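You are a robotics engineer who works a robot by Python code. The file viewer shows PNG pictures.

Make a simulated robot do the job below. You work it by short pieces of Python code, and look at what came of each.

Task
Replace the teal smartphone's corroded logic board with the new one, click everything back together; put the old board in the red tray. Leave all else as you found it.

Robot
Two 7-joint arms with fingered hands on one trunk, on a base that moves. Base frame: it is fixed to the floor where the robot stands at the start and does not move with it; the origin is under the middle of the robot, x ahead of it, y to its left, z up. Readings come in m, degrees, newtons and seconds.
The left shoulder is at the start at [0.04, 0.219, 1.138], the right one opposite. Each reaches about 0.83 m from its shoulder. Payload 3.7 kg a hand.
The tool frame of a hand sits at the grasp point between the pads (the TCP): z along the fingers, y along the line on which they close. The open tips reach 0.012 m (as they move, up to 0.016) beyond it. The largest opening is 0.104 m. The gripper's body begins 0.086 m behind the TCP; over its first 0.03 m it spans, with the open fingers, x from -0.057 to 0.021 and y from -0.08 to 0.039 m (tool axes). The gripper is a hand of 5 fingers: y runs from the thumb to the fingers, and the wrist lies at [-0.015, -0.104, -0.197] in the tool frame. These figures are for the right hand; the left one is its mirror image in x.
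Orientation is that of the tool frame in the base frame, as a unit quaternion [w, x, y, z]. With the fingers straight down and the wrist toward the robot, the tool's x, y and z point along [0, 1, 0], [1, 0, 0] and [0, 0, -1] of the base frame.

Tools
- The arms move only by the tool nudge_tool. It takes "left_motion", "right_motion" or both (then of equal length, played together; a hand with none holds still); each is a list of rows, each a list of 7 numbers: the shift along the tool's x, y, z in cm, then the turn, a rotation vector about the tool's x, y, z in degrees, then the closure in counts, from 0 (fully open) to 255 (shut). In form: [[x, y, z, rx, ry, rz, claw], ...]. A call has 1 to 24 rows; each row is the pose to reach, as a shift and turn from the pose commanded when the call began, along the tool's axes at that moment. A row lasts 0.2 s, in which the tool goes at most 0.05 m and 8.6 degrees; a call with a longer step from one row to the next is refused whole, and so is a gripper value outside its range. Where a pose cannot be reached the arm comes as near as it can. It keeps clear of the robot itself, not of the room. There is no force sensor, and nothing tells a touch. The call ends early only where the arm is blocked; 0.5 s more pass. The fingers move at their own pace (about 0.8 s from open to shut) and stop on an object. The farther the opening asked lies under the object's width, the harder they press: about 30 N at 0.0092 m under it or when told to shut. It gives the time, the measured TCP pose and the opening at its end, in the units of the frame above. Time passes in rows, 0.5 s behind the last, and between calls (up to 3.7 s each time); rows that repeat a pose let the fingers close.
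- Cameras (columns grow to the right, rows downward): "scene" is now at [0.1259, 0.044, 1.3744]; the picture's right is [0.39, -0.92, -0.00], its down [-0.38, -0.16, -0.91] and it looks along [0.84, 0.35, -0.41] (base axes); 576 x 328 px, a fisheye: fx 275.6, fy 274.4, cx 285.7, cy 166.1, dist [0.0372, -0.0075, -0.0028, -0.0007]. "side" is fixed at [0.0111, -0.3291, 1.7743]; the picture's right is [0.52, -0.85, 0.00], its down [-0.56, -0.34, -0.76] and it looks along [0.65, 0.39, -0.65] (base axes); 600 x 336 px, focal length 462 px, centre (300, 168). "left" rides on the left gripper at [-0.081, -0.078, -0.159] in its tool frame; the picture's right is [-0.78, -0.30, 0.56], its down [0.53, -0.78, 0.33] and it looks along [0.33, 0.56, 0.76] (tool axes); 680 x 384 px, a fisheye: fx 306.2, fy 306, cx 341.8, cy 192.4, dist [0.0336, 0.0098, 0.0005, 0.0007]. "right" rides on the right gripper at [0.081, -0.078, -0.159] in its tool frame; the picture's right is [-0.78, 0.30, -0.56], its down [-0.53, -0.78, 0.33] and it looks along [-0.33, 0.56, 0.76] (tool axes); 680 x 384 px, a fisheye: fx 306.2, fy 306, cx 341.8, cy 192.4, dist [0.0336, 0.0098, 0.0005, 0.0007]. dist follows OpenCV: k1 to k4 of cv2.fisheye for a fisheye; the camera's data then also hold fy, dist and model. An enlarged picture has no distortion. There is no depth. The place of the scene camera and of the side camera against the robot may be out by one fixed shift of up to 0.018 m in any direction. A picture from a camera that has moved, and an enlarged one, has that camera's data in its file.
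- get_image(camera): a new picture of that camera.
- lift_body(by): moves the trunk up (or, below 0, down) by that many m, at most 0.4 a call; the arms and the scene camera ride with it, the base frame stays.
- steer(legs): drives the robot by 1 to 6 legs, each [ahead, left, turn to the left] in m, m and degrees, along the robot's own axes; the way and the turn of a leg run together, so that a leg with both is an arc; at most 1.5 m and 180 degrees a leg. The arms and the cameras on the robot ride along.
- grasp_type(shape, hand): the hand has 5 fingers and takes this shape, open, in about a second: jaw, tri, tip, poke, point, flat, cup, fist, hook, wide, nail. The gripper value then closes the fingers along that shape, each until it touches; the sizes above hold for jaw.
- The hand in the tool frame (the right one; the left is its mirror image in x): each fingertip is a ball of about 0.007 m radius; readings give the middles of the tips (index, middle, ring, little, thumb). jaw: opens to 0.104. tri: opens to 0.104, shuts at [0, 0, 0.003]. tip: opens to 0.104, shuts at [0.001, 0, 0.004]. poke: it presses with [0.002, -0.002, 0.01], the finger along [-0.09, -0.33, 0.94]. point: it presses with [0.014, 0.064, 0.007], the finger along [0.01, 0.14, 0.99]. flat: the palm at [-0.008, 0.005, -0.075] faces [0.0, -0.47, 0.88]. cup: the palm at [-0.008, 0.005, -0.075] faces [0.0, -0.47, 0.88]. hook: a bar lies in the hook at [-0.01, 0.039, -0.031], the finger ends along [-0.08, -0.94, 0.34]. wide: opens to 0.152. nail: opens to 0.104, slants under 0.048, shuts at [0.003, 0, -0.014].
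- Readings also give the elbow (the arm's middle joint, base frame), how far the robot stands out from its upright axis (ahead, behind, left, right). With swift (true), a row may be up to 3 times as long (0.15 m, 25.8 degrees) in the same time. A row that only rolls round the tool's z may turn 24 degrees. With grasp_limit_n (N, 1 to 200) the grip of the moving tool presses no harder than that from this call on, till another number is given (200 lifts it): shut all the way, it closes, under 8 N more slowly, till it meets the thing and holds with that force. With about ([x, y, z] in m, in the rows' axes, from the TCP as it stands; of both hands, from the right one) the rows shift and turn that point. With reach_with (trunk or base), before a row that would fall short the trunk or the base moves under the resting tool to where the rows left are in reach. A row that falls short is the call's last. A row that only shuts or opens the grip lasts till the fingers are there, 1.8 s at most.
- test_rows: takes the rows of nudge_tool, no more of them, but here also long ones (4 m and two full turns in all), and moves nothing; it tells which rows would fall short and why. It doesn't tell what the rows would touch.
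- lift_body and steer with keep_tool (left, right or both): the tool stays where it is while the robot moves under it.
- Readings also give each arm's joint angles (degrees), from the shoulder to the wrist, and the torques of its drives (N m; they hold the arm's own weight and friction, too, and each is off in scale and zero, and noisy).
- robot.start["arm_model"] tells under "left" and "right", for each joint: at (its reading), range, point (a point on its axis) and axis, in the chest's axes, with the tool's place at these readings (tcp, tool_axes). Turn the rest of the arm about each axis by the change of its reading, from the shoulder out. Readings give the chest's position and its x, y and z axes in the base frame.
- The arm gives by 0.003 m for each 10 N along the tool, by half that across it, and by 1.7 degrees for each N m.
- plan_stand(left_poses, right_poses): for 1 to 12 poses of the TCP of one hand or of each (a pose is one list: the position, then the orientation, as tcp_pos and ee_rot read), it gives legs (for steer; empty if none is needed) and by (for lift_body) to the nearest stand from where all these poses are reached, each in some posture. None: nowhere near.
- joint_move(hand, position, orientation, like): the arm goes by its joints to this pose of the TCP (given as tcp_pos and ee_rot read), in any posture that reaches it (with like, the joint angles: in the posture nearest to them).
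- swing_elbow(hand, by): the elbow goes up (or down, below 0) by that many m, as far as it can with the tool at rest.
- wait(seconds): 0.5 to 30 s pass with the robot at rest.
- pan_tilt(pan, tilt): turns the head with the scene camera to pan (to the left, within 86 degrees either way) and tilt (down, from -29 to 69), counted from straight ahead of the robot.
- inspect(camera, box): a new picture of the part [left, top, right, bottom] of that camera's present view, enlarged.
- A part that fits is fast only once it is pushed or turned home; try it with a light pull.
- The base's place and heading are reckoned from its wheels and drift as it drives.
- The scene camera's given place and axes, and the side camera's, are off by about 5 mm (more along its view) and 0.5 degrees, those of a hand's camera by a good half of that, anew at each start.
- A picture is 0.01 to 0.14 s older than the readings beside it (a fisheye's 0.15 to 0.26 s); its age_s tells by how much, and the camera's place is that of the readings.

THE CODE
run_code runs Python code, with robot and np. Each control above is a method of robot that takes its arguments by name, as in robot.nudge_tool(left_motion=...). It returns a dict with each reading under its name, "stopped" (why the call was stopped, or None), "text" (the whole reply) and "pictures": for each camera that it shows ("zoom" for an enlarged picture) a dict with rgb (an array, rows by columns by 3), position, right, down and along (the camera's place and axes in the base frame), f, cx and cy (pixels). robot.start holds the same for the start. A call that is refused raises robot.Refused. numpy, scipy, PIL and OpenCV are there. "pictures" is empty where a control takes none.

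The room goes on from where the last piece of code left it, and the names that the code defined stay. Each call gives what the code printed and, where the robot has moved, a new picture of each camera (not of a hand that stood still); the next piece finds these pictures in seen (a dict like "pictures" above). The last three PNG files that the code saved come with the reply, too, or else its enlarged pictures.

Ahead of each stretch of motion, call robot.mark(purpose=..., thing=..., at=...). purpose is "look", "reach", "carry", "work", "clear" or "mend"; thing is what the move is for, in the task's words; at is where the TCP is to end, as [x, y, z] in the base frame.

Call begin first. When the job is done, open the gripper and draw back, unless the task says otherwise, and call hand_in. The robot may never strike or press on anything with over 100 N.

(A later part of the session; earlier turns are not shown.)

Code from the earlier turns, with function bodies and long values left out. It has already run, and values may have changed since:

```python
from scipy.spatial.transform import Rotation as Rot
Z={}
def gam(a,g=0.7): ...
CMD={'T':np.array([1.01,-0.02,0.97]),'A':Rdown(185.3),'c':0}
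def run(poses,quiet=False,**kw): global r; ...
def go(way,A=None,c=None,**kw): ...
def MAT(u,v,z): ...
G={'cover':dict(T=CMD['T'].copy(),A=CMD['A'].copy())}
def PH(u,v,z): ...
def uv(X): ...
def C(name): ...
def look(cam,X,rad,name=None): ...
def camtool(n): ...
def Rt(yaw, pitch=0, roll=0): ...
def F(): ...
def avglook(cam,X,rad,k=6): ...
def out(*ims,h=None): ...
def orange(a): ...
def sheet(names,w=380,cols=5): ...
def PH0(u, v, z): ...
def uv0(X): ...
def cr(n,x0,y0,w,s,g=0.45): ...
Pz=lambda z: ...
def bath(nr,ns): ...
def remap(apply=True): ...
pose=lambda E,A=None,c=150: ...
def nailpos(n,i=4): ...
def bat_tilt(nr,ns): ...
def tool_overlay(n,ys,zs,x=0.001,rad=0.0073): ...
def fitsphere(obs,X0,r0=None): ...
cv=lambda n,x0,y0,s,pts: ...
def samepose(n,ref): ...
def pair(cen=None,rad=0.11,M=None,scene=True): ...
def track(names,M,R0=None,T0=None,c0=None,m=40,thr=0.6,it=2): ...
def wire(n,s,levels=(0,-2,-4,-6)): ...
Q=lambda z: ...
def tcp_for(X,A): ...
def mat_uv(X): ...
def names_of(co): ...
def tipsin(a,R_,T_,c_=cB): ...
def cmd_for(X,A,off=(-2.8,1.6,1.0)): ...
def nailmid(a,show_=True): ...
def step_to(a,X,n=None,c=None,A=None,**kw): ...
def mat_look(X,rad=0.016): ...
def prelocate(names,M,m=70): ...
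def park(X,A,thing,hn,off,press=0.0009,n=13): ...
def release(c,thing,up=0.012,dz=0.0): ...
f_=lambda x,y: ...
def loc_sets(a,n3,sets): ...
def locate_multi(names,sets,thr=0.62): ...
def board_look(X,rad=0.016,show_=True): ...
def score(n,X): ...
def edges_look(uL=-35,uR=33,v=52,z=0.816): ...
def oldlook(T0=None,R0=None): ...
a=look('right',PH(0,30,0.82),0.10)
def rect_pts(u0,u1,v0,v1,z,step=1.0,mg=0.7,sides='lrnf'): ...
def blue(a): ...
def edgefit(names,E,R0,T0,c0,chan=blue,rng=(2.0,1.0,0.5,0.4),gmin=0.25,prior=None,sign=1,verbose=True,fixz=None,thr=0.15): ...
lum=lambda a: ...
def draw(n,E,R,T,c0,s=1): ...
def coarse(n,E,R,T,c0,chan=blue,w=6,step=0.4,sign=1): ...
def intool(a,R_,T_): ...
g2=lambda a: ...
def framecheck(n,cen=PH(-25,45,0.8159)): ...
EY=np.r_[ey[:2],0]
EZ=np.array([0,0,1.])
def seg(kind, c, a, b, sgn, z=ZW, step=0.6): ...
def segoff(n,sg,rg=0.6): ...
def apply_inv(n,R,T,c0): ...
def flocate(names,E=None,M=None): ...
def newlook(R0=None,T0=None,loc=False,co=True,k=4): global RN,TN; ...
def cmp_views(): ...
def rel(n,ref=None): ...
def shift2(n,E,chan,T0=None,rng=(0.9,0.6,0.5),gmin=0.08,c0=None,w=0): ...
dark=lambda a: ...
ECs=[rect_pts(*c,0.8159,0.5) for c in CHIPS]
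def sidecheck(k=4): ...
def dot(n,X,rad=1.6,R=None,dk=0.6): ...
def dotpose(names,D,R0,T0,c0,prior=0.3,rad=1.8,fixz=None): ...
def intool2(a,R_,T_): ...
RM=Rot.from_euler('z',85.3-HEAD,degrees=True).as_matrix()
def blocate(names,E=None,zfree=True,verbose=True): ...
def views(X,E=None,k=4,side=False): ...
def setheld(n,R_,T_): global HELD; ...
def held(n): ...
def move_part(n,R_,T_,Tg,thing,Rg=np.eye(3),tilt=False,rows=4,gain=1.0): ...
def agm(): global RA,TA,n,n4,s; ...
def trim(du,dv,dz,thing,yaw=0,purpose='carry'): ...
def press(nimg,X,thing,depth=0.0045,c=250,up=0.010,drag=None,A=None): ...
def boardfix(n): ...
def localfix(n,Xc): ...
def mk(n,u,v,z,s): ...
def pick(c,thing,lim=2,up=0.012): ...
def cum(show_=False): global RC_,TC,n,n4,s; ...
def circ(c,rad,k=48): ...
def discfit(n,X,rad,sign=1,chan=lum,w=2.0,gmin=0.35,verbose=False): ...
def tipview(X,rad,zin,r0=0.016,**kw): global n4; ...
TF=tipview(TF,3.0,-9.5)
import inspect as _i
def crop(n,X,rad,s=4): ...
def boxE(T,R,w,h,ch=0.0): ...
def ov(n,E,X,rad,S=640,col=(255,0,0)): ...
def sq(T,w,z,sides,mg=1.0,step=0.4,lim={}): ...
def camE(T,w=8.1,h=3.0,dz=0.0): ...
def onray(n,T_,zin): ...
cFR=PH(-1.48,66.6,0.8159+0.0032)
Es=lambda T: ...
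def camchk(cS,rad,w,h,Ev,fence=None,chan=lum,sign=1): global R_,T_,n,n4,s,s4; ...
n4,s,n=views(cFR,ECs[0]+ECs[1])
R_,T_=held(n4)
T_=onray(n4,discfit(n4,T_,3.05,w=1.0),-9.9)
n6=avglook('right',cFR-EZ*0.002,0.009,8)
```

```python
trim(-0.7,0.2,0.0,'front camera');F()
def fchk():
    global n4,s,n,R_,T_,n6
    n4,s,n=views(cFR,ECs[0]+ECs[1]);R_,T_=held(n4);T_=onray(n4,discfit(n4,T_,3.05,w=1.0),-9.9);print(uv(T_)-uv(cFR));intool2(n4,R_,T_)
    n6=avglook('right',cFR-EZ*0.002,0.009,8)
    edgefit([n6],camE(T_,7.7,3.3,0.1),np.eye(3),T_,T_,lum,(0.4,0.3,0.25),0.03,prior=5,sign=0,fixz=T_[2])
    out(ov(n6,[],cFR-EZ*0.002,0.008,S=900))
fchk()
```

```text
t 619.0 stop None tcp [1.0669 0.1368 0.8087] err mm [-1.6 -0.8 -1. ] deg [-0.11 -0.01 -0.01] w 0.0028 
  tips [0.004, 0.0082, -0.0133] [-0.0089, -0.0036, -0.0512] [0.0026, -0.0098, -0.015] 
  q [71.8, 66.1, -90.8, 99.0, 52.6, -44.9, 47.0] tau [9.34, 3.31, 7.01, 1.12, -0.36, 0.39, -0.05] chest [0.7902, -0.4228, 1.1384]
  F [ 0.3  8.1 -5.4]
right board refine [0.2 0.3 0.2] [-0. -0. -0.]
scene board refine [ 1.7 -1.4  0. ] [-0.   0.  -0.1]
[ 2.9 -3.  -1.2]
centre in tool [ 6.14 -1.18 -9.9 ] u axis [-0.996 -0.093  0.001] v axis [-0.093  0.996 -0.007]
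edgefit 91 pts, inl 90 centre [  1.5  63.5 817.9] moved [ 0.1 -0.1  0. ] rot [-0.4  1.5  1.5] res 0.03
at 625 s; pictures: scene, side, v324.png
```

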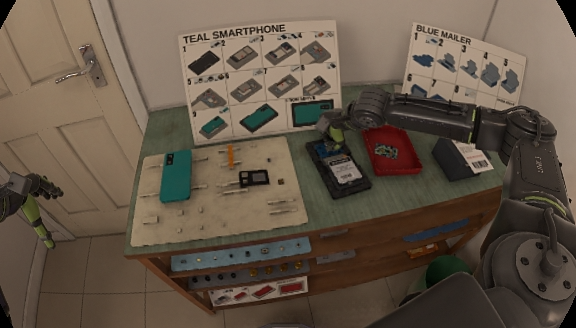

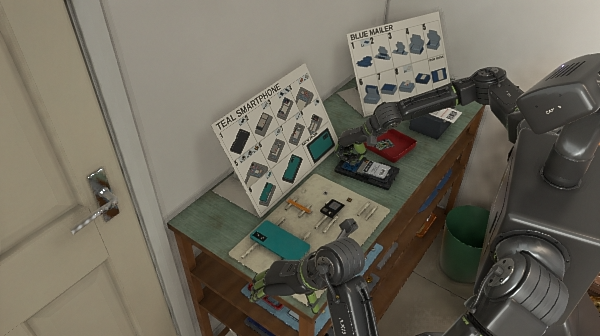

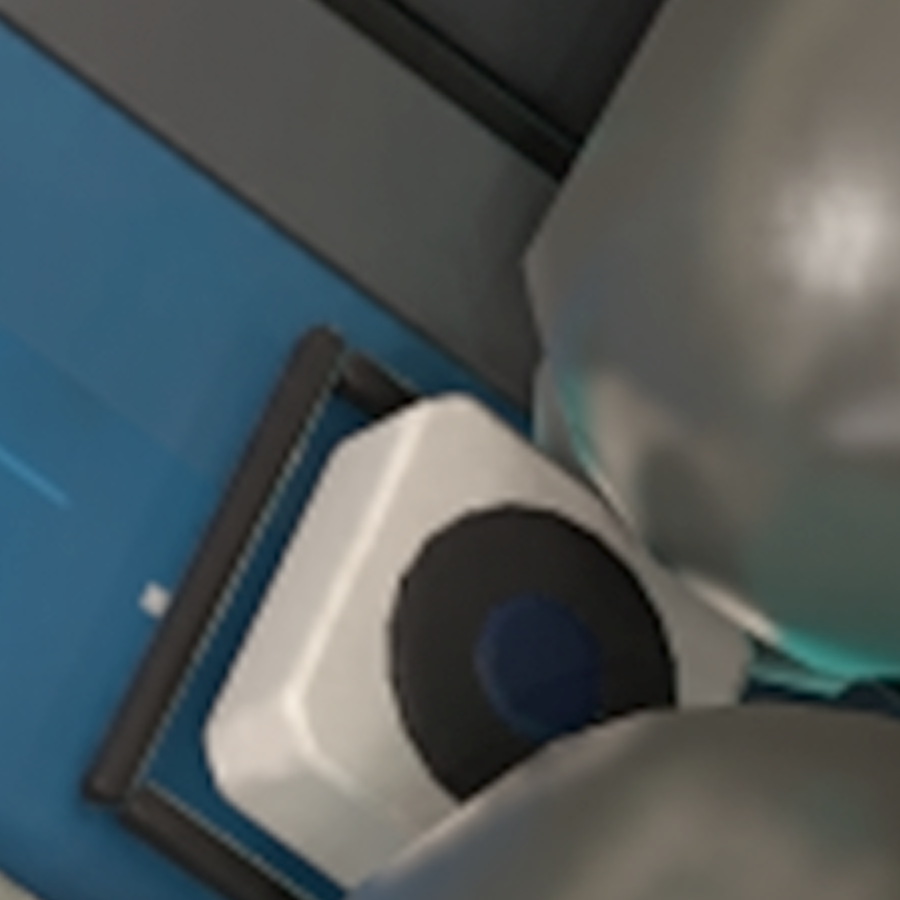

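```python
fchk();F()
```

```text
right board refine [0.2 0.3 0.2] [-0. -0. -0.]
scene board refine [-0.1  0.   0. ] [-0.  0. -0.]
[0.6 0.6 0. ]
centre in tool [ 6.15 -1.19 -9.9 ] u axis [-0.996 -0.093  0.001] v axis [-0.093  0.996 -0.007]
edgefit 90 pts, inl 89 centre [ -0.9  67.1 819.1] moved [ 0.  -0.1  0. ] rot [-0.4  1.4  1.5] res 0.03
  F [ 0.3  8.1 -5.4]
at 625 s; pictures: v325.png
```

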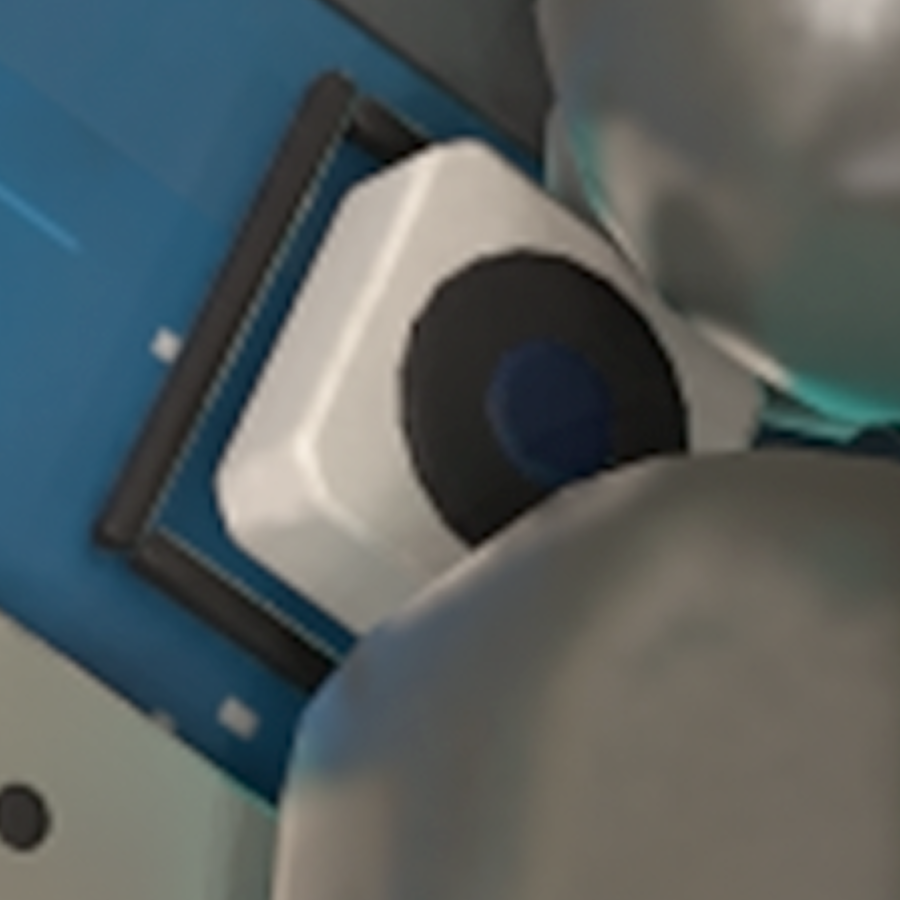

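```python
release(232,'front camera',up=0.010)
n4,s,n=views(cFR,ECs[0]+ECs[1])
Tr=discfit(n4,cFR,3.05,w=1.5,verbose=True);print(uv(Tr)-uv(cFR))
n6=avglook('right',cFR-EZ*0.001,0.009,8);s4=avglook('scene',cFR,0.02,6)
E=camE(Tr,7.7,3.3,0.1);edgefit([n6],E,np.eye(3),Tr,Tr,lum,(0.4,0.3,0.25),0.03,prior=5,sign=0,fixz=Tr[2])
out(ov(n6,[],cFR-EZ*0.001,0.009),ov(s4,boxE(Tr,np.eye(3),7.7,3.2),cFR,0.012),gam(Z[n]['rgb']),h=640)
```

```text
right board refine [ 0.3 -0.3  0.3] [-0. -0. -0.]
scene board refine [-0.1 -0.2  0. ] [-0.   0.   0.1]
disc right 72 [ -1.4  66.4 819.1] r 3.013
[ 0.1 -0.2  0. ]
edgefit 81 pts, inl 76 centre [ -1.4  66.4 819.1] moved [0. 0. 0.] rot [ 3.2 -0.3  5.3] res 0.042
at 627 s; pictures: scene, right, side, v326.png
```

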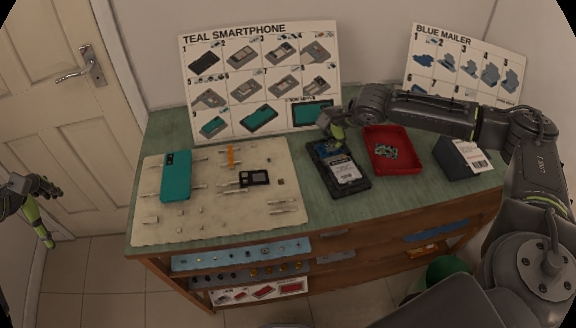

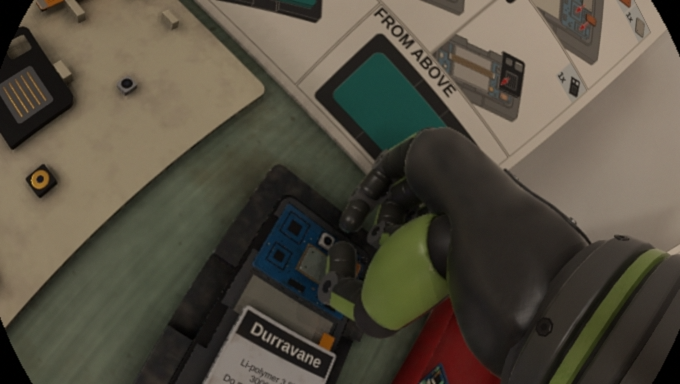

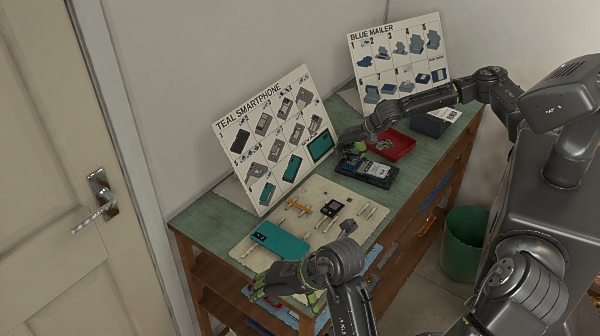

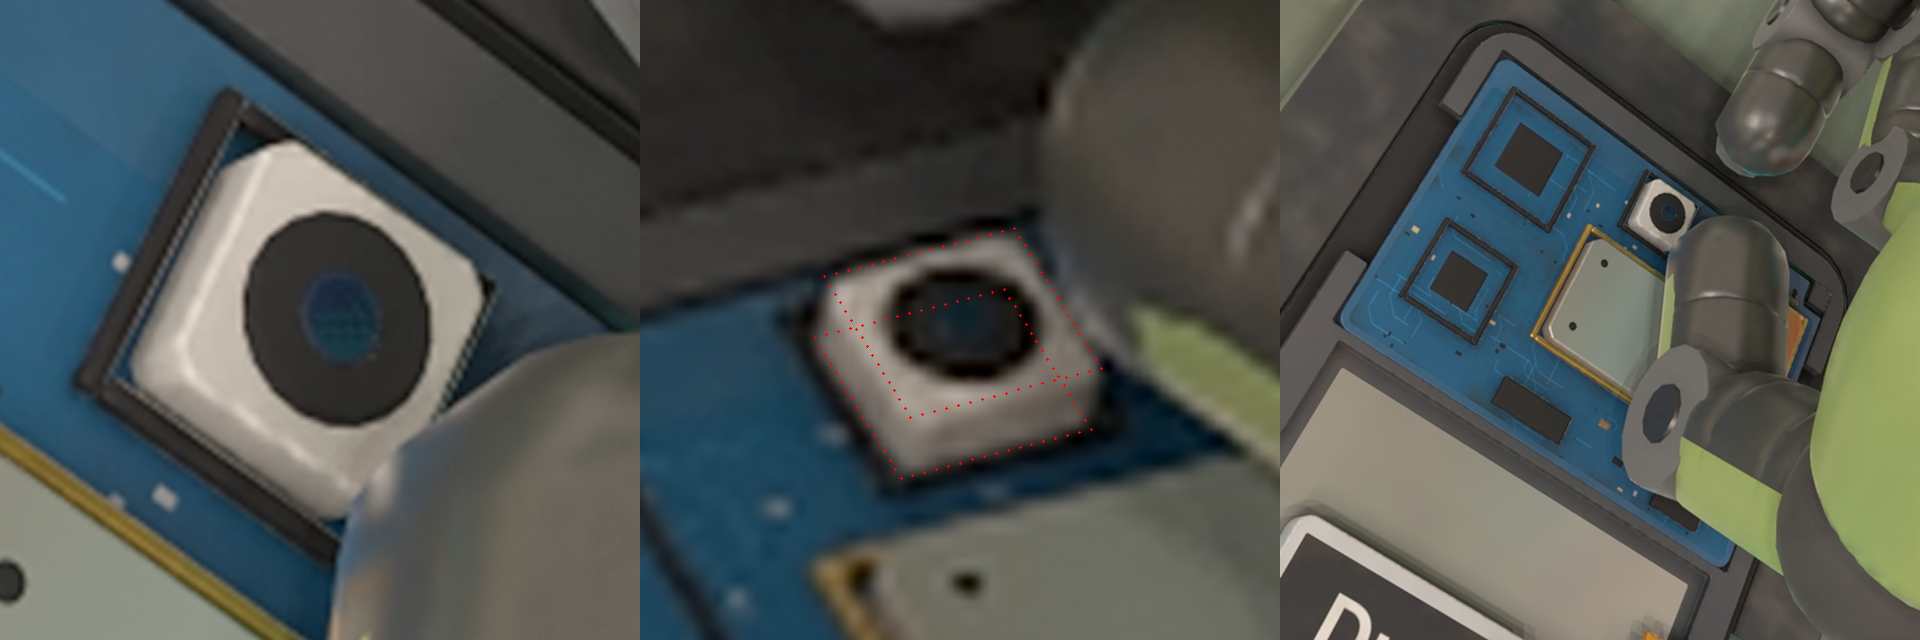

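```python
n6=avglook('right',cFR-EZ*0.001,0.009,16)
E=sq(Tr,7.7,-0.1,'lfrn',step=0.3)+circ(Tr,3.02,72)
E=[e for e in E if not(uv(e[0])[0]-uv(Tr)[0]>2.5 and uv(e[0])[1]-uv(Tr)[1]<-1.5)]
R_,T_=edgefit([n6],E,np.eye(3),Tr,Tr,lum,(0.4,0.3,0.25),0.03,prior=10,sign=0,fixz=Tr[2])
out(ov(n6,[],cFR-EZ*0.001,0.007,S=950),ov(n6,boxE(T_,R_,7.7,3.2),cFR-EZ*0.001,0.007,S=950))
```

```text
edgefit 107 pts, inl 106 centre [ -1.4  66.4 819.1] moved [0. 0. 0.] rot [-0.5 -0.8  1.5] res 0.018
at 627 s; pictures: v327.png
```

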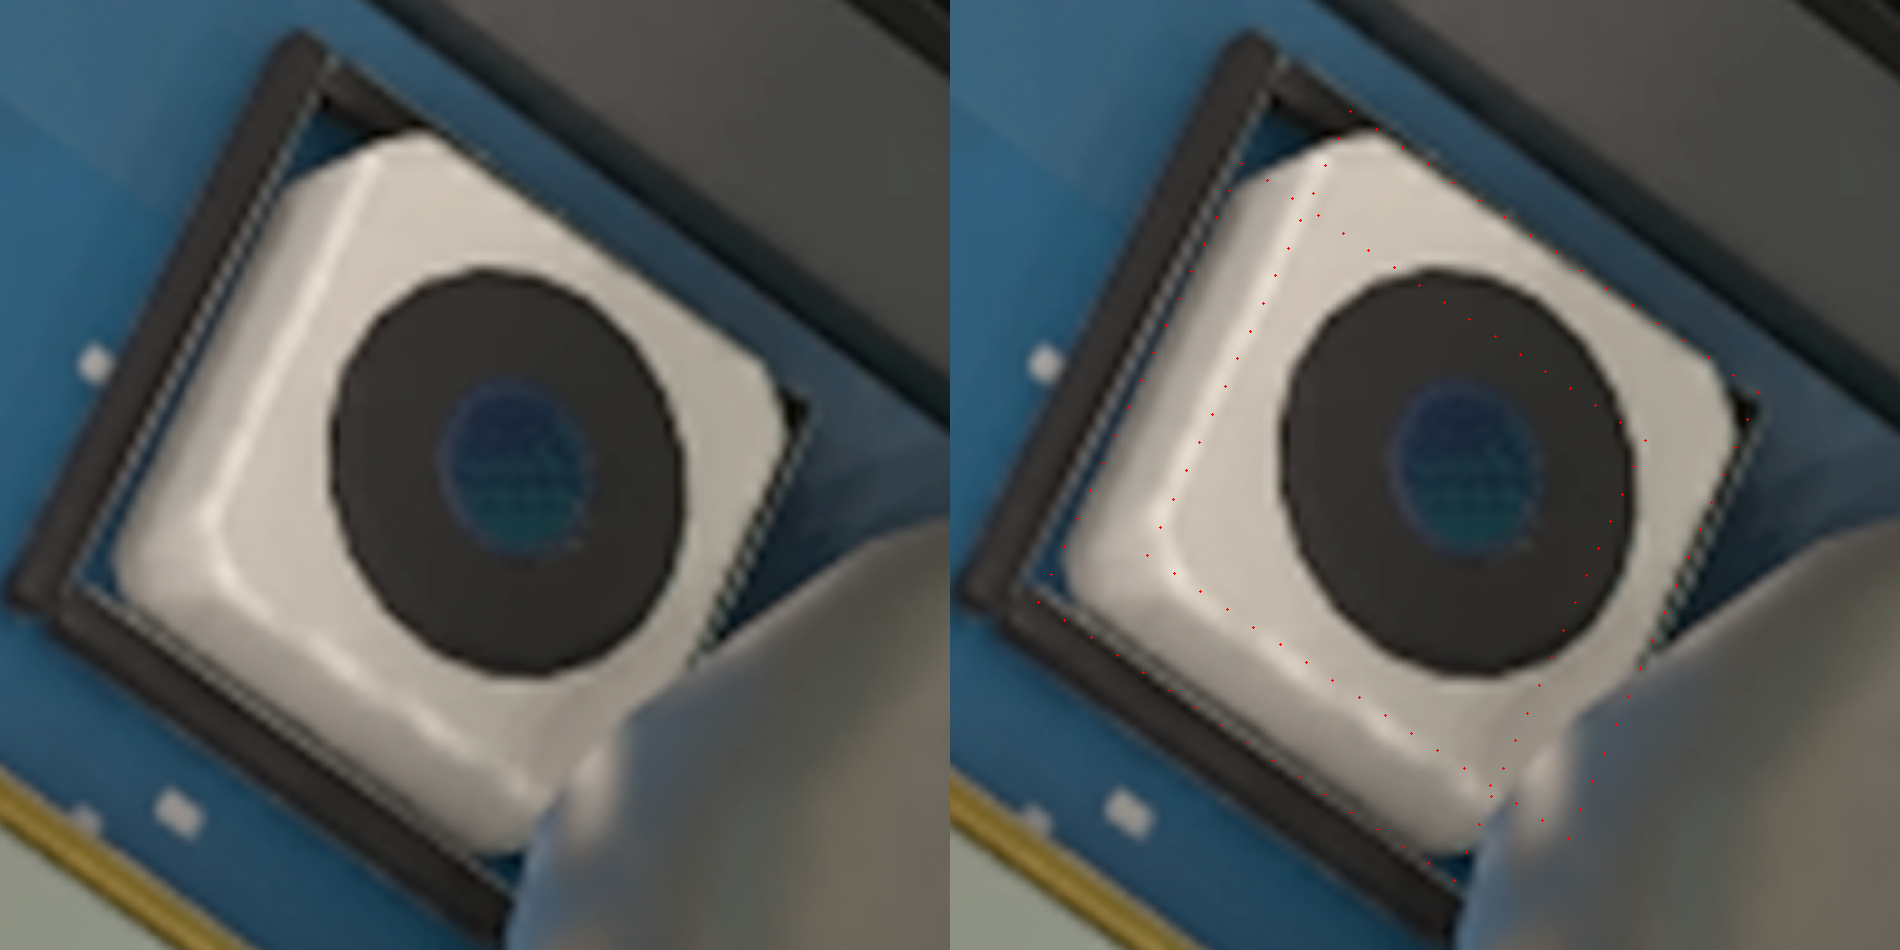

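```python
P=press(n4,T_+EY*0.0,'front camera',depth=0.006)
n7=avglook('right',cFR,0.012,3);out(ov(n7,[],cFR,0.012))
print(G['grey_rest'],G['gold_rest'],G['grey2'],G['gold2'])
```

```text
t 628.8 stop None tcp [1.0622 0.1366 0.8098] err mm [-2.4  0.7  2.8] deg [-0.02  0.23 -0.12] w 0.0041 
  tips [0.0035, 0.0082, -0.0137] [-0.0082, -0.0038, -0.047] [0.0028, -0.0092, -0.0158] 
  q [71.1, 65.8, -90.3, 99.5, 51.6, -45.3, 48.0] tau [6.78, 3.8, 4.56, 0.62, -0.32, 0.06, -0.06] chest [0.7912, -0.4251, 1.1377]
  F [  0.3  10.1 -12.4]
{'T': array([0.9062, 0.1341, 0.7954]), 'A': array([[-0.0819, -0.9966,  0.    ],
       [-0.9966,  0.0819,  0.    ],
       [ 0.    ,  0.    , -1.    ]])} {'T': array([0.9202, 0.0582, 0.7968]), 'A': array([[-0.9966,  0.0819,  0.    ],
       [ 0.0819,  0.9966,  0.    ],
       [ 0.    ,  0.    , -1.    ]]), 'img': ('z861', 'z862')} {'T': array([1.04  , 0.1122, 0.8214]), 'A': array([[-0.0125, -0.9999,  0.    ],
       [-0.9999,  0.0125,  0.    ],
       [ 0.    ,  0.    , -1.    ]]), 'cam': (array([1.0363, 0.1137, 0.8198]), array([[-0.0175, -0.9998, -0.0024],
       [-0.9998,  0.0175, -0.0056],
       [ 0.0057,  0.0023, -1.    ]])), 'img': ('z818', 'z817')} {'T': array([1.044 , 0.1306, 0.8192]), 'A': array([[-0.9984, -0.0573,  0.    ],
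       [-0.0573,  0.9984,  0.    ],
       [ 0.    ,  0.    , -1.    ]]), 'cam': (array([1.0411, 0.1334, 0.8189]), array([[-0.9983, -0.0578,  0.0034],
       [-0.0579,  0.9982, -0.0145],
       [-0.0026, -0.0147, -0.9999]])), 'img': ('z859', 'z858')}
at 629 s; pictures: scene, right, side, v328.png
```

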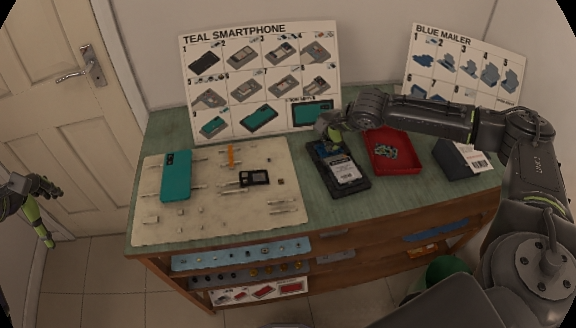

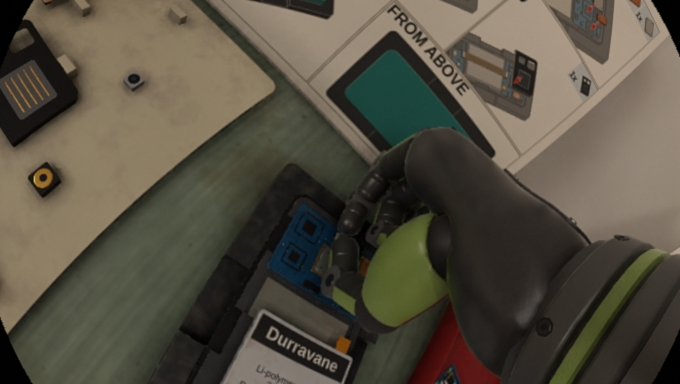

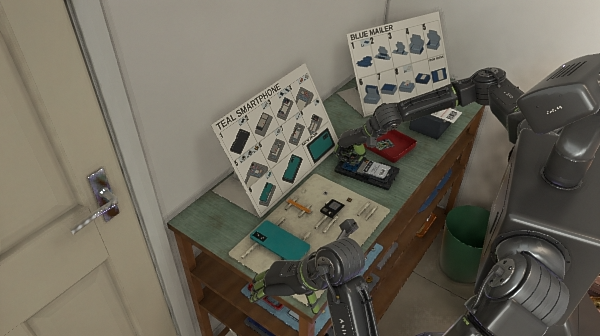

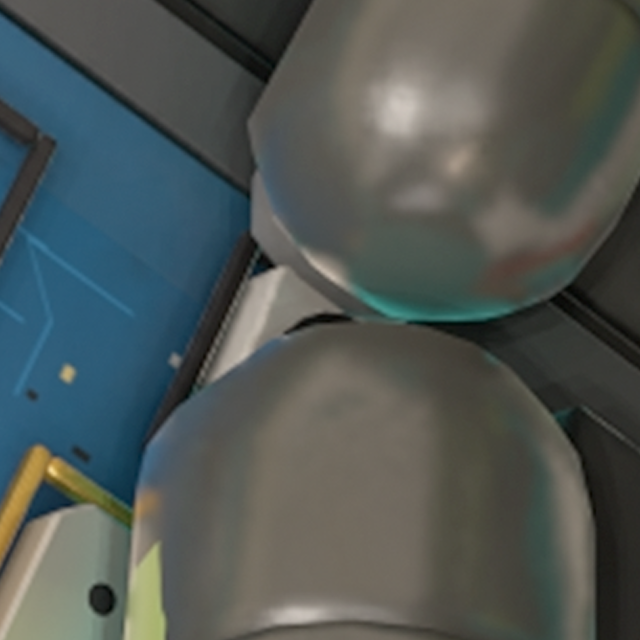

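```python
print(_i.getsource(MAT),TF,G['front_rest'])
zM=TF[2]-0.0031;print(zM)
XG=MAT(145,60);XG[2]=zM+0.0038;XO=MAT(162,-12);XO[2]=zM+0.0043
a=look('right',PH(0,30,0.82),0.10);nn=avglook('right',PH(-2,50,0.816),0.042,3);blocate([a,nn],ECs[0]+ECs[1])
g1=avglook('right',XG,0.016,4);o1=avglook('right',XO,0.016,4);g2s=avglook('scene',XG,0.02,4);o2s=avglook('scene',XO,0.02,4)
out(np.vstack([np.hstack([ov(g1,boxE(XG,RM,10.1,3.8),XG,0.015),ov(g2s,boxE(XG,RM,10.1,3.8),XG,0.015)]),np.hstack([ov(o1,boxE(XO,RM,13,4.3),XO,0.015),ov(o2s,boxE(XO,RM,13,4.3),XO,0.015)])]))
```

```text
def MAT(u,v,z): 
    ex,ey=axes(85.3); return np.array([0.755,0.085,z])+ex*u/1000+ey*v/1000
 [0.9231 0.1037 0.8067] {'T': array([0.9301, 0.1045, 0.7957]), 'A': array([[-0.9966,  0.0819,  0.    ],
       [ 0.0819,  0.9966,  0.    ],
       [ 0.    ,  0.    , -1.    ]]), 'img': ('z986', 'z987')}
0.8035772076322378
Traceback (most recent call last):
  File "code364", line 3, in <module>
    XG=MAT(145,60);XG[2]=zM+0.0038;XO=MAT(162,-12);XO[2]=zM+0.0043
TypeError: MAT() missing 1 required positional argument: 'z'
at 629 s; pictures: none, as the robot has not moved
```

```python
XG=MAT(145,60,zM+0.0038);XO=MAT(162,-12,zM+0.0043)
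a=look('right',PH(0,30,0.82),0.10);nn=avglook('right',PH(-2,50,0.816),0.042,3);blocate([a,nn],ECs[0]+ECs[1])
g1=avglook('right',XG,0.02,4);o1=avglook('right',XO,0.02,4);g2s=avglook('scene',XG,0.02,4);o2s=avglook('scene',XO,0.02,4)
out(np.vstack([np.hstack([ov(g1,boxE(XG,RM,10.1,3.8),XG,0.018),ov(g2s,boxE(XG,RM,10.1,3.8),XG,0.018)]),np.hstack([ov(o1,boxE(XO,RM,13,4.3),XO,0.018),ov(o2s,boxE(XO,RM,13,4.3),XO,0.018)])]))
```

```text
right board refine [0.3 0.1 0.1] [-0.  -0.   0.2]
at 629 s; pictures: v329.png
```

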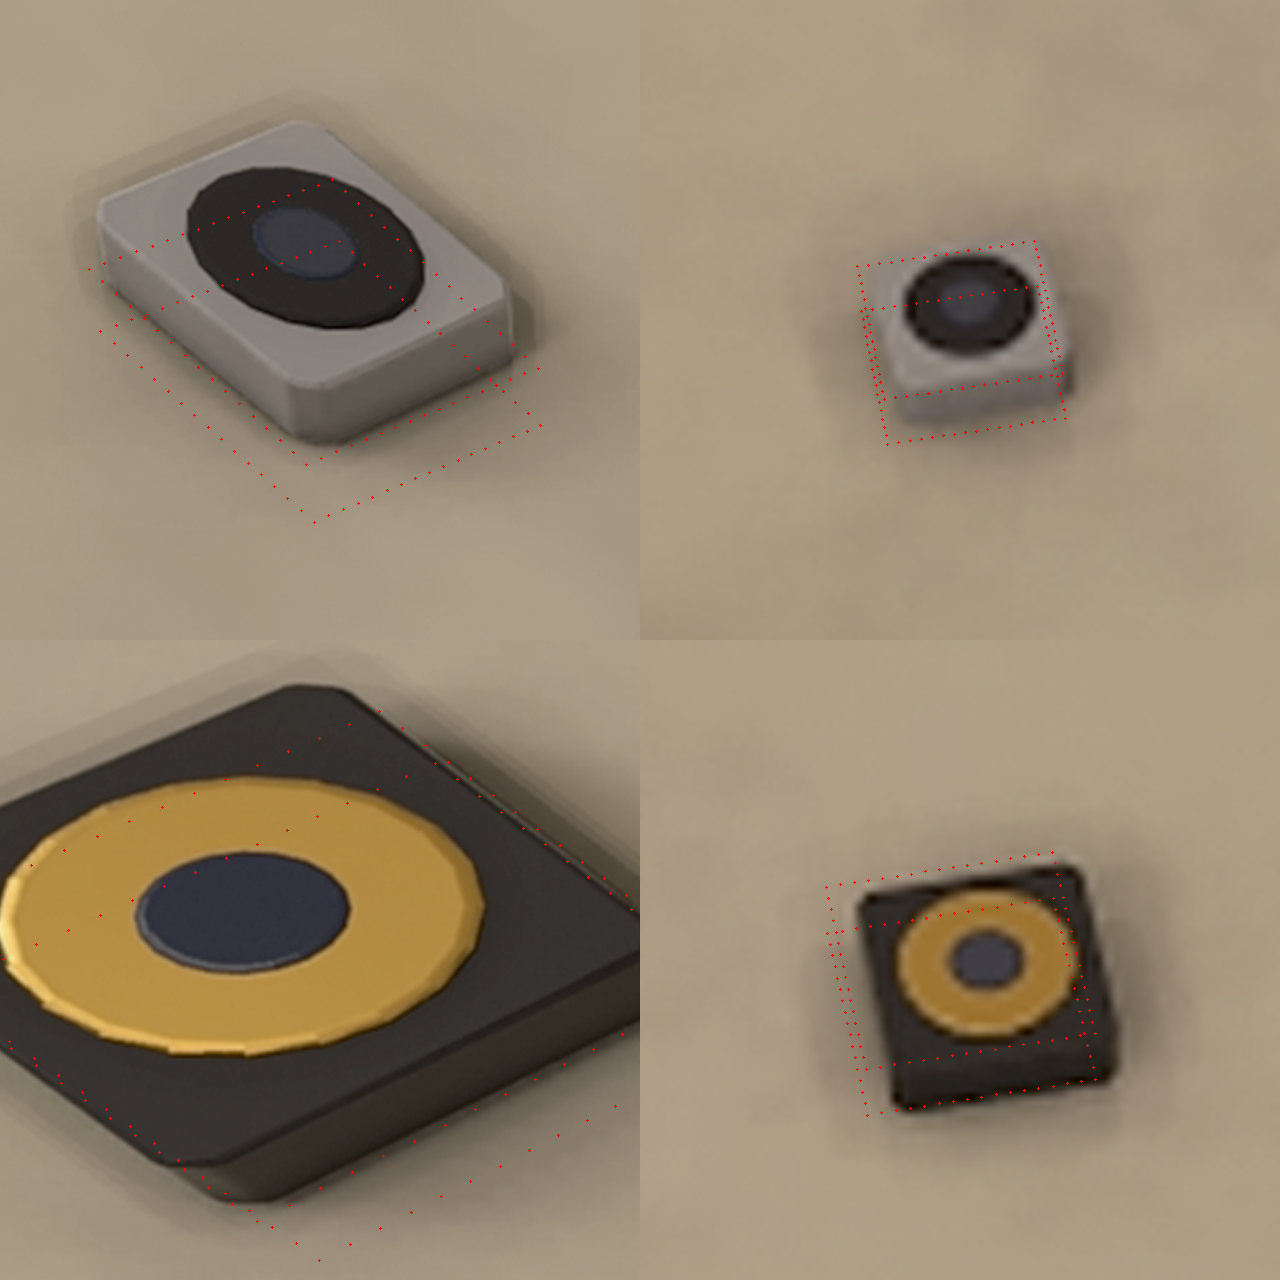

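```python
def tri2(n1,X1,n2,X2):
    p1,p2=C(n1)['position'],C(n2)['position'];d1=(X1-p1)/np.linalg.norm(X1-p1);d2=(X2-p2)/np.linalg.norm(X2-p2)
    k=np.linalg.lstsq(np.c_[d1,-d2],p2-p1,rcond=None)[0];a_,b_=p1+k[0]*d1,p2+k[1]*d2
    print('gap',round(np.linalg.norm(a_-b_)*1000,2),'angle',round(np.degrees(np.arccos(d1@d2)),1));return a_
Xa=discfit(g1,XG,3.7,w=4,verbose=True);Xb=discfit(g2s,XG,3.7,w=4,verbose=True);XG2=tri2(g1,Xa,g2s,Xb);print(XG2,XG)
Xc=discfit(o1,XO,2.2,w=4,verbose=True);Xd=discfit(o2s,XO,2.2,w=4,verbose=True);XO2=tri2(o1,Xc,o2s,Xd);print(XO2,XO)
print(discfit(o1,XO2,5.1,sign=-1,w=0,verbose=True),discfit(g1,XG2,3.7,w=0,verbose=True))
for w in (9.4,9.7,10.0):
  for h in (3.4,3.8):
    E=sq(XG2,w,-0.1,'lfrn',step=0.4)+sq(XG2,w,-h,'rn',step=0.4);print(w,h,end=' ');Rg_,Tg_=edgefit([g1],E,RM,XG2,XG2,lum,(0.6,0.4,0.3),0.03,prior=0.01,sign=0,fixz=XG2[2],thr=0.08)
for w in (12.4,12.7,13.0):
  for h in (3.9,4.3):
    E=sq(XO2,w,-0.4,'lf',step=0.4)+sq(XO2,w,-h,'rn',step=0.4)+circ(XO2,2.2);print(w,h,end=' ');Ro_,To_=edgefit([o1],E,RM,XO2,XO2,lum,(0.6,0.4,0.3),0.03,prior=0.01,sign=0,fixz=XO2[2],thr=0.08)
```

```text
disc right 72 [-159.5   73.1  807.4] r 3.847
disc scene 72 [-156.1   71.7  807.4] r 3.703
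gap 2.05 angle 36.7
[0.9041 0.133  0.8113] [0.9044 0.1329 0.8074]
disc right 72 [-152.5   -2.7  807.9] r 2.195
disc scene 64 [-148.7   -3.4  807.9] r 2.096
gap 2.8 angle 48.1
[0.9147 0.0596 0.8111] [0.9155 0.0598 0.8079]
disc right 72 [-150.9   -3.   811.1] r 4.869
disc right 72 [-157.3   70.9  811.3] r 3.752
[0.9148 0.0596 0.8111] [0.9041 0.133  0.8113]
9.4 3.4 edgefit 109 pts, inl 63 centre [-157.1   70.8  811.3] moved [ 0.2 -0.1  0. ] rot [ 0.   0.  -4.5] res 0.065
9.4 3.8 edgefit 74 pts, inl 57 centre [-157.1   70.9  811.3] moved [0.2 0.  0. ] rot [-0.  0. -4.] res 0.035
9.7 3.4 edgefit 90 pts, inl 63 centre [-157.3   70.7  811.3] moved [ 0.  -0.2  0. ] rot [ 0.  -0.  -3.8] res 0.04
9.7 3.8 edgefit 107 pts, inl 62 centre [-157.    70.7  811.3] moved [ 0.3 -0.2  0. ] rot [-0.  -0.  -5.1] res 0.061
10.0 3.4 edgefit 110 pts, inl 64 centre [-157.4   70.6  811.3] moved [-0.1 -0.3  0. ] rot [-0.   0.  -4.1] res 0.057
10.0 3.8 edgefit 111 pts, inl 40 centre [-157.4   70.8  811.3] moved [-0.1 -0.1  0. ] rot [-0.   0.  -4.4] res 0.106
12.4 3.9 edgefit 131 pts, inl 50 centre [-150.9   -2.9  811.1] moved [0. 0. 0.] rot [ 0.   0.  -8.7] res 0.13
12.4 4.3 edgefit 103 pts, inl 47 centre [-151.    -2.9  811.1] moved [-0.1  0.   0. ] rot [ 0.   0.  -8.8] res 0.179
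12.7 3.9 edgefit 107 pts, inl 66 centre [-150.8   -2.9  811.1] moved [0.1 0.  0. ] rot [-0.  -0.  -8.6] res 0.053
12.7 4.3 edgefit 156 pts, inl 89 centre [-149.6   -3.2  813.3] moved [ 1.3 -0.3  2.2] rot [-0.  -0.  -8.6] res 0.055
13.0 3.9 edgefit 155 pts, inl 105 centre [-150.4   -3.1  811.6] moved [ 0.5 -0.2  0.5] rot [ 0.   0.  -8.6] res 0.035
13.0 4.3 edgefit 160 pts, inl 79 centre [-150.8   -3.   811.1] moved [ 0.1 -0.1  0. ] rot [-0.  -0.  -8.4] res 0.083
at 629 s; pictures: none, as the robot has not moved
```

```python
AGy=Rt(179.1);P=cmd_for([0.9041,0.1330,0.806],AGy);P=P-AGy@np.array([0.001,0.0004,0]);P[2]=0.807;print(P)
robot.mark(purpose='reach',thing='grey camera',at=[float(P[0]),float(P[1]),0.7992])
P0=CMD['T'].copy()
go([[P0[0],P0[1],0.845],[P[0]+0.005,P[1],0.840],P],AGy,226,n=20,rad=0.02,rot=(0.12,0.95),cl=(0.2,0.6),grasp_limit_n=2)
n4=avglook('right',XG,0.022,4);s4=avglook('scene',XG,0.03,6)
t,A=camtool(n4);X0=t+A@np.array([3.5,-0.9,-2.1])/1000
Xa=discfit(n4,X0,3.75,w=4,verbose=True);intool2(n4,np.eye(3),Xa)
out(ov(n4,circ(Xa,3.75),Xa,0.02),ov(s4,circ(Xa,3.75),Xa,0.028))
```

```text
[0.9061 0.1351 0.807 ]
t 633.1 stop None tcp [0.903  0.1345 0.8065] err mm [-3.1 -0.6 -0.5] deg [-0.16 -0.16  0.09] w 0.0116 
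  tips [0.0036, 0.013, -0.0126] [-0.0082, -0.0038, -0.047] [0.0016, -0.0142, -0.0148] 
  q [72.3, 40.4, -84.4, 69.8, 113.1, -60.2, -64.8] tau [13.16, 2.08, 6.6, 1.55, 0.36, 0.36, 0.0] chest [0.79, -0.4228, 1.1357]
disc right 72 [-156.7   70.3  808.6] r 3.793
centre in tool [ 3.37 -0.07 -2.1 ] u axis [-0.072 -0.997  0.003] v axis [-0.997  0.072 -0.004]
at 633 s; pictures: scene, right, side, v330.png
```

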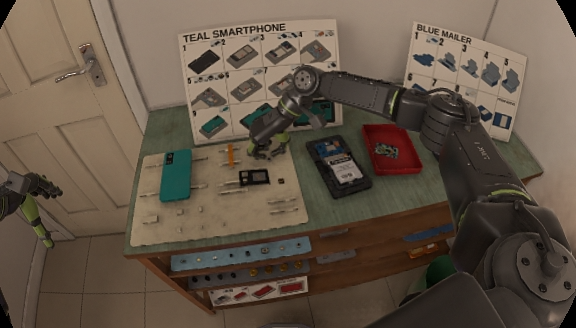

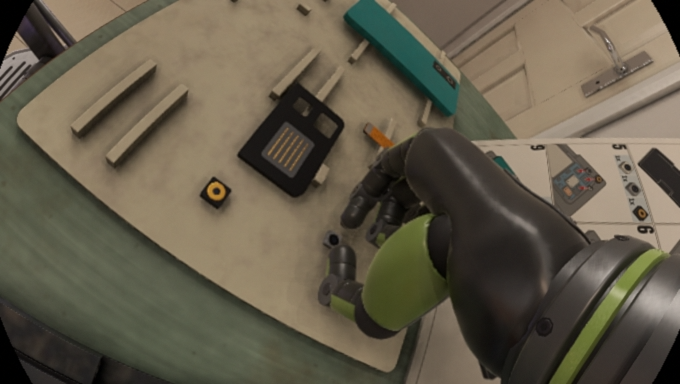

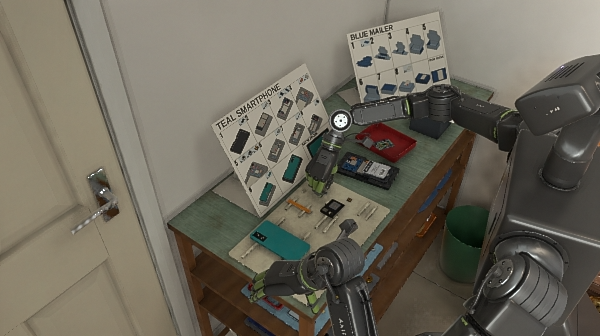

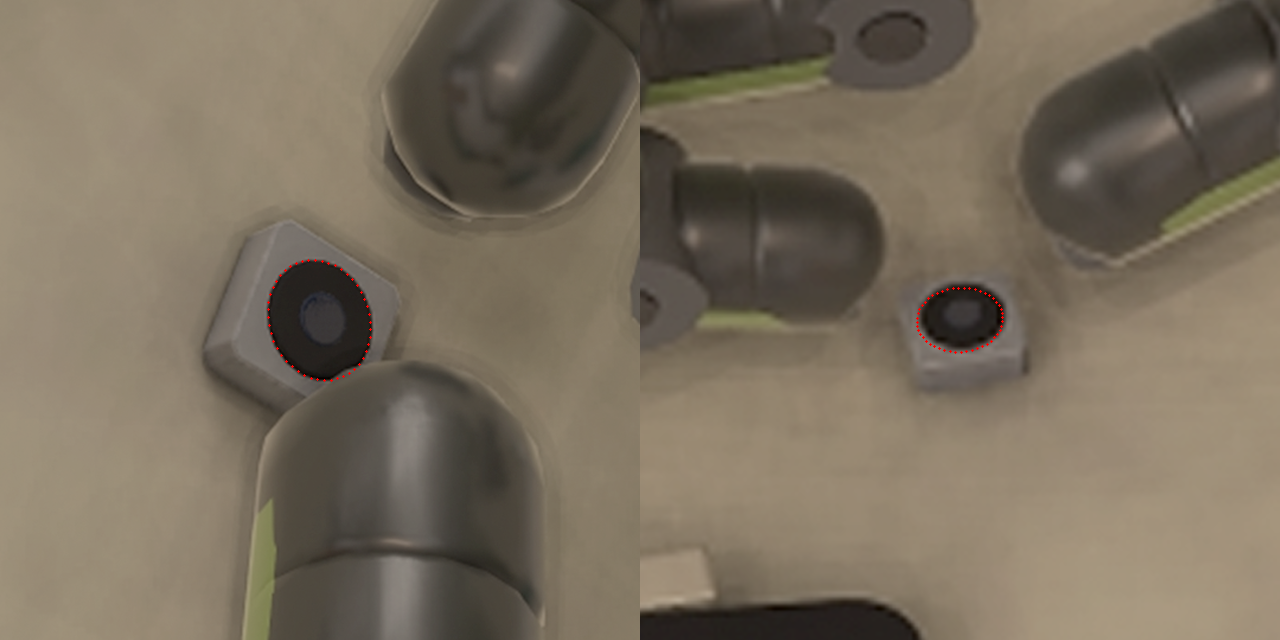

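```python
def flank(n,X,tgt,dyaw,thing,c=None):
    t,A=camtool(n);D=Rot.from_euler('z',dyaw,degrees=True).as_matrix();A2=D@A
    t2=X-A2@np.array(tgt)/1000;d=t2-t;P0=CMD['T'].copy();Ac=D@CMD['A'];c=CMD['c'] if c is None else c;print('d',np.round(d*1000,2))
    robot.mark(purpose='reach',thing=thing,at=[float(x) for x in P0+d])
    run([(P0+d*[0.8,0.8,0.2],Ac,c),(P0+d*[1,1,0.55],Ac,c),(P0+d*[1,1,0.88],Ac,c),(P0+d,Ac,c)])
flank(n4,Xa,(3.1,-0.9,-9.8),4,'grey camera');F()
TG=tipview(Xa,3.78,-9.8);s4=avglook('scene',TG,0.025,6)
out(ov(n4,circ(TG,3.78),TG,0.015),ov(s4,[],TG,0.02))
```

```text
d [-1.02 -0.36 -7.7 ]
t 634.2 stop None tcp [0.9026 0.1345 0.7982] err mm [-2.5 -0.2 -1.1] deg [-0.18  0.48 -0.02] w 0.0116 
  tips [0.0036, 0.013, -0.0126] [-0.0082, -0.0038, -0.047] [0.0016, -0.0142, -0.0148] 
  q [71.2, 38.8, -83.4, 66.9, 114.2, -62.5, -70.2] tau [13.35, 3.19, 6.42, 1.9, 0.41, 0.25, 0.02] chest [0.79, -0.4228, 1.1357]
  F [-0.1  0.9  1.1]
disc right 57 [-157.1   69.7  808.9] r 3.836
centre in tool [ 2.5  -1.16 -9.81] u axis [ 0.135 -0.991 -0.005] v axis [-0.991 -0.135 -0.003]
at 634 s; pictures: scene, right, side, v331.png
```

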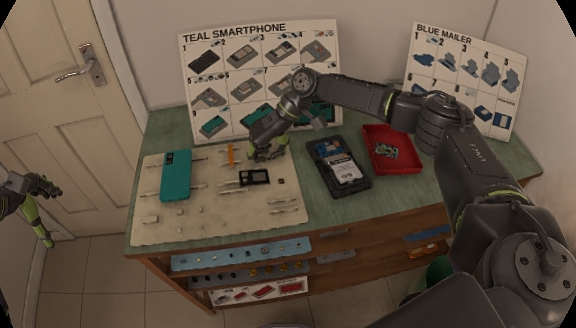

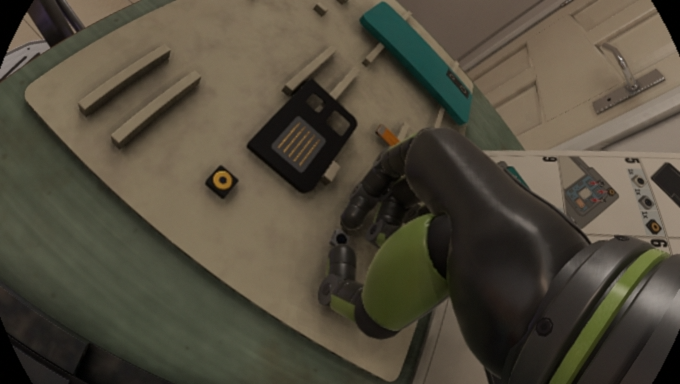

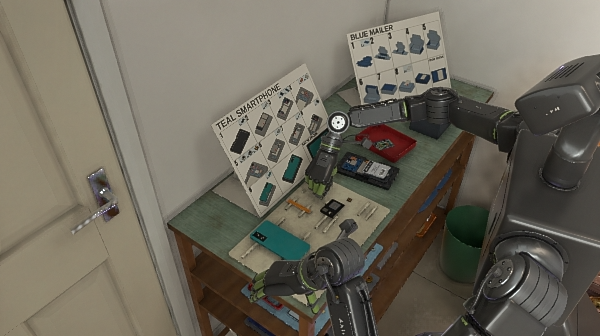

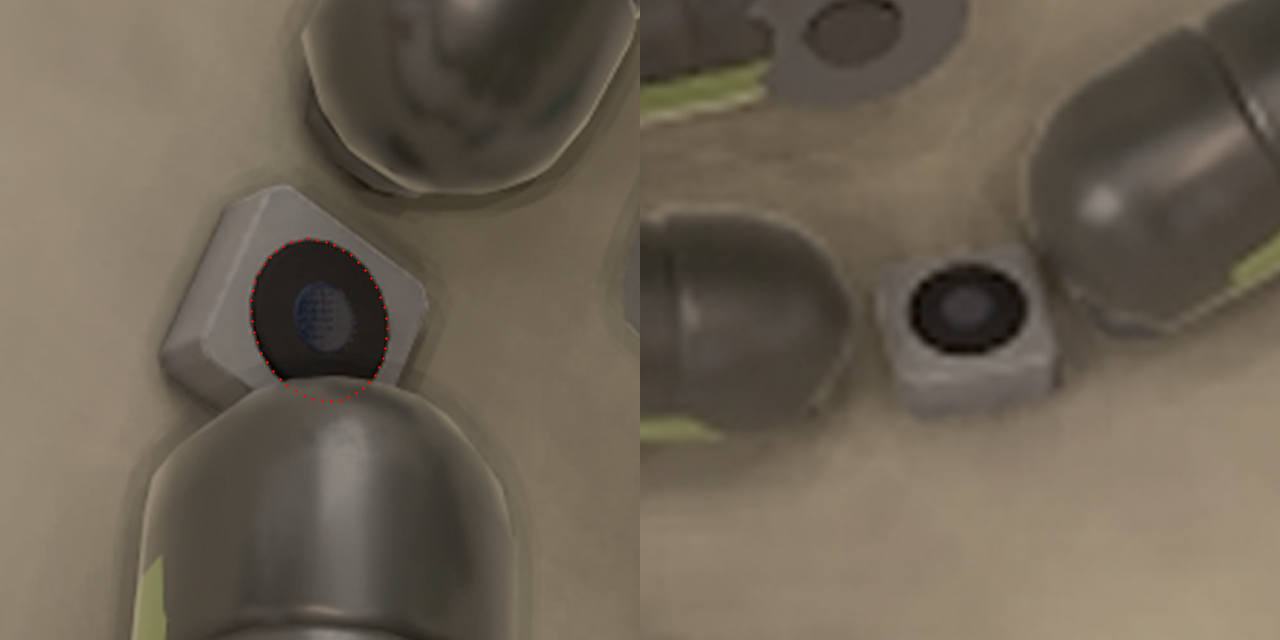

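```python
pick(247,'grey camera')
TG=tipview(TG+EZ*0.012,3.78,-9.8);s4=avglook('scene',TG,0.025,6)
n5=avglook('right',TG,0.011,6)
out(ov(n5,circ(TG,3.78),TG,0.011),ov(s4,[],TG,0.02))
```

```text
t 637.5 stop None tcp [0.9026 0.1332 0.81  ] err mm [-2.5 -1.5 -1.3] deg [-0.18  0.48 -0.02] w 0.0066 
  tips [0.0027, 0.0101, -0.0142] [-0.0077, -0.0041, -0.0509] [0.0021, -0.0109, -0.0148] 
  q [72.2, 39.3, -83.0, 68.0, 114.0, -63.3, -68.9] tau [13.53, 2.61, 6.76, 1.74, 0.44, 0.17, 0.02] chest [0.79, -0.4228, 1.1357]
disc right 45 [-158.3   70.2  821.3] r 3.899
centre in tool [ 2.24 -0.73 -9.8 ] u axis [ 0.136 -0.991 -0.005] v axis [-0.991 -0.136 -0.002]
at 638 s; pictures: scene, right, side, v332.png
```

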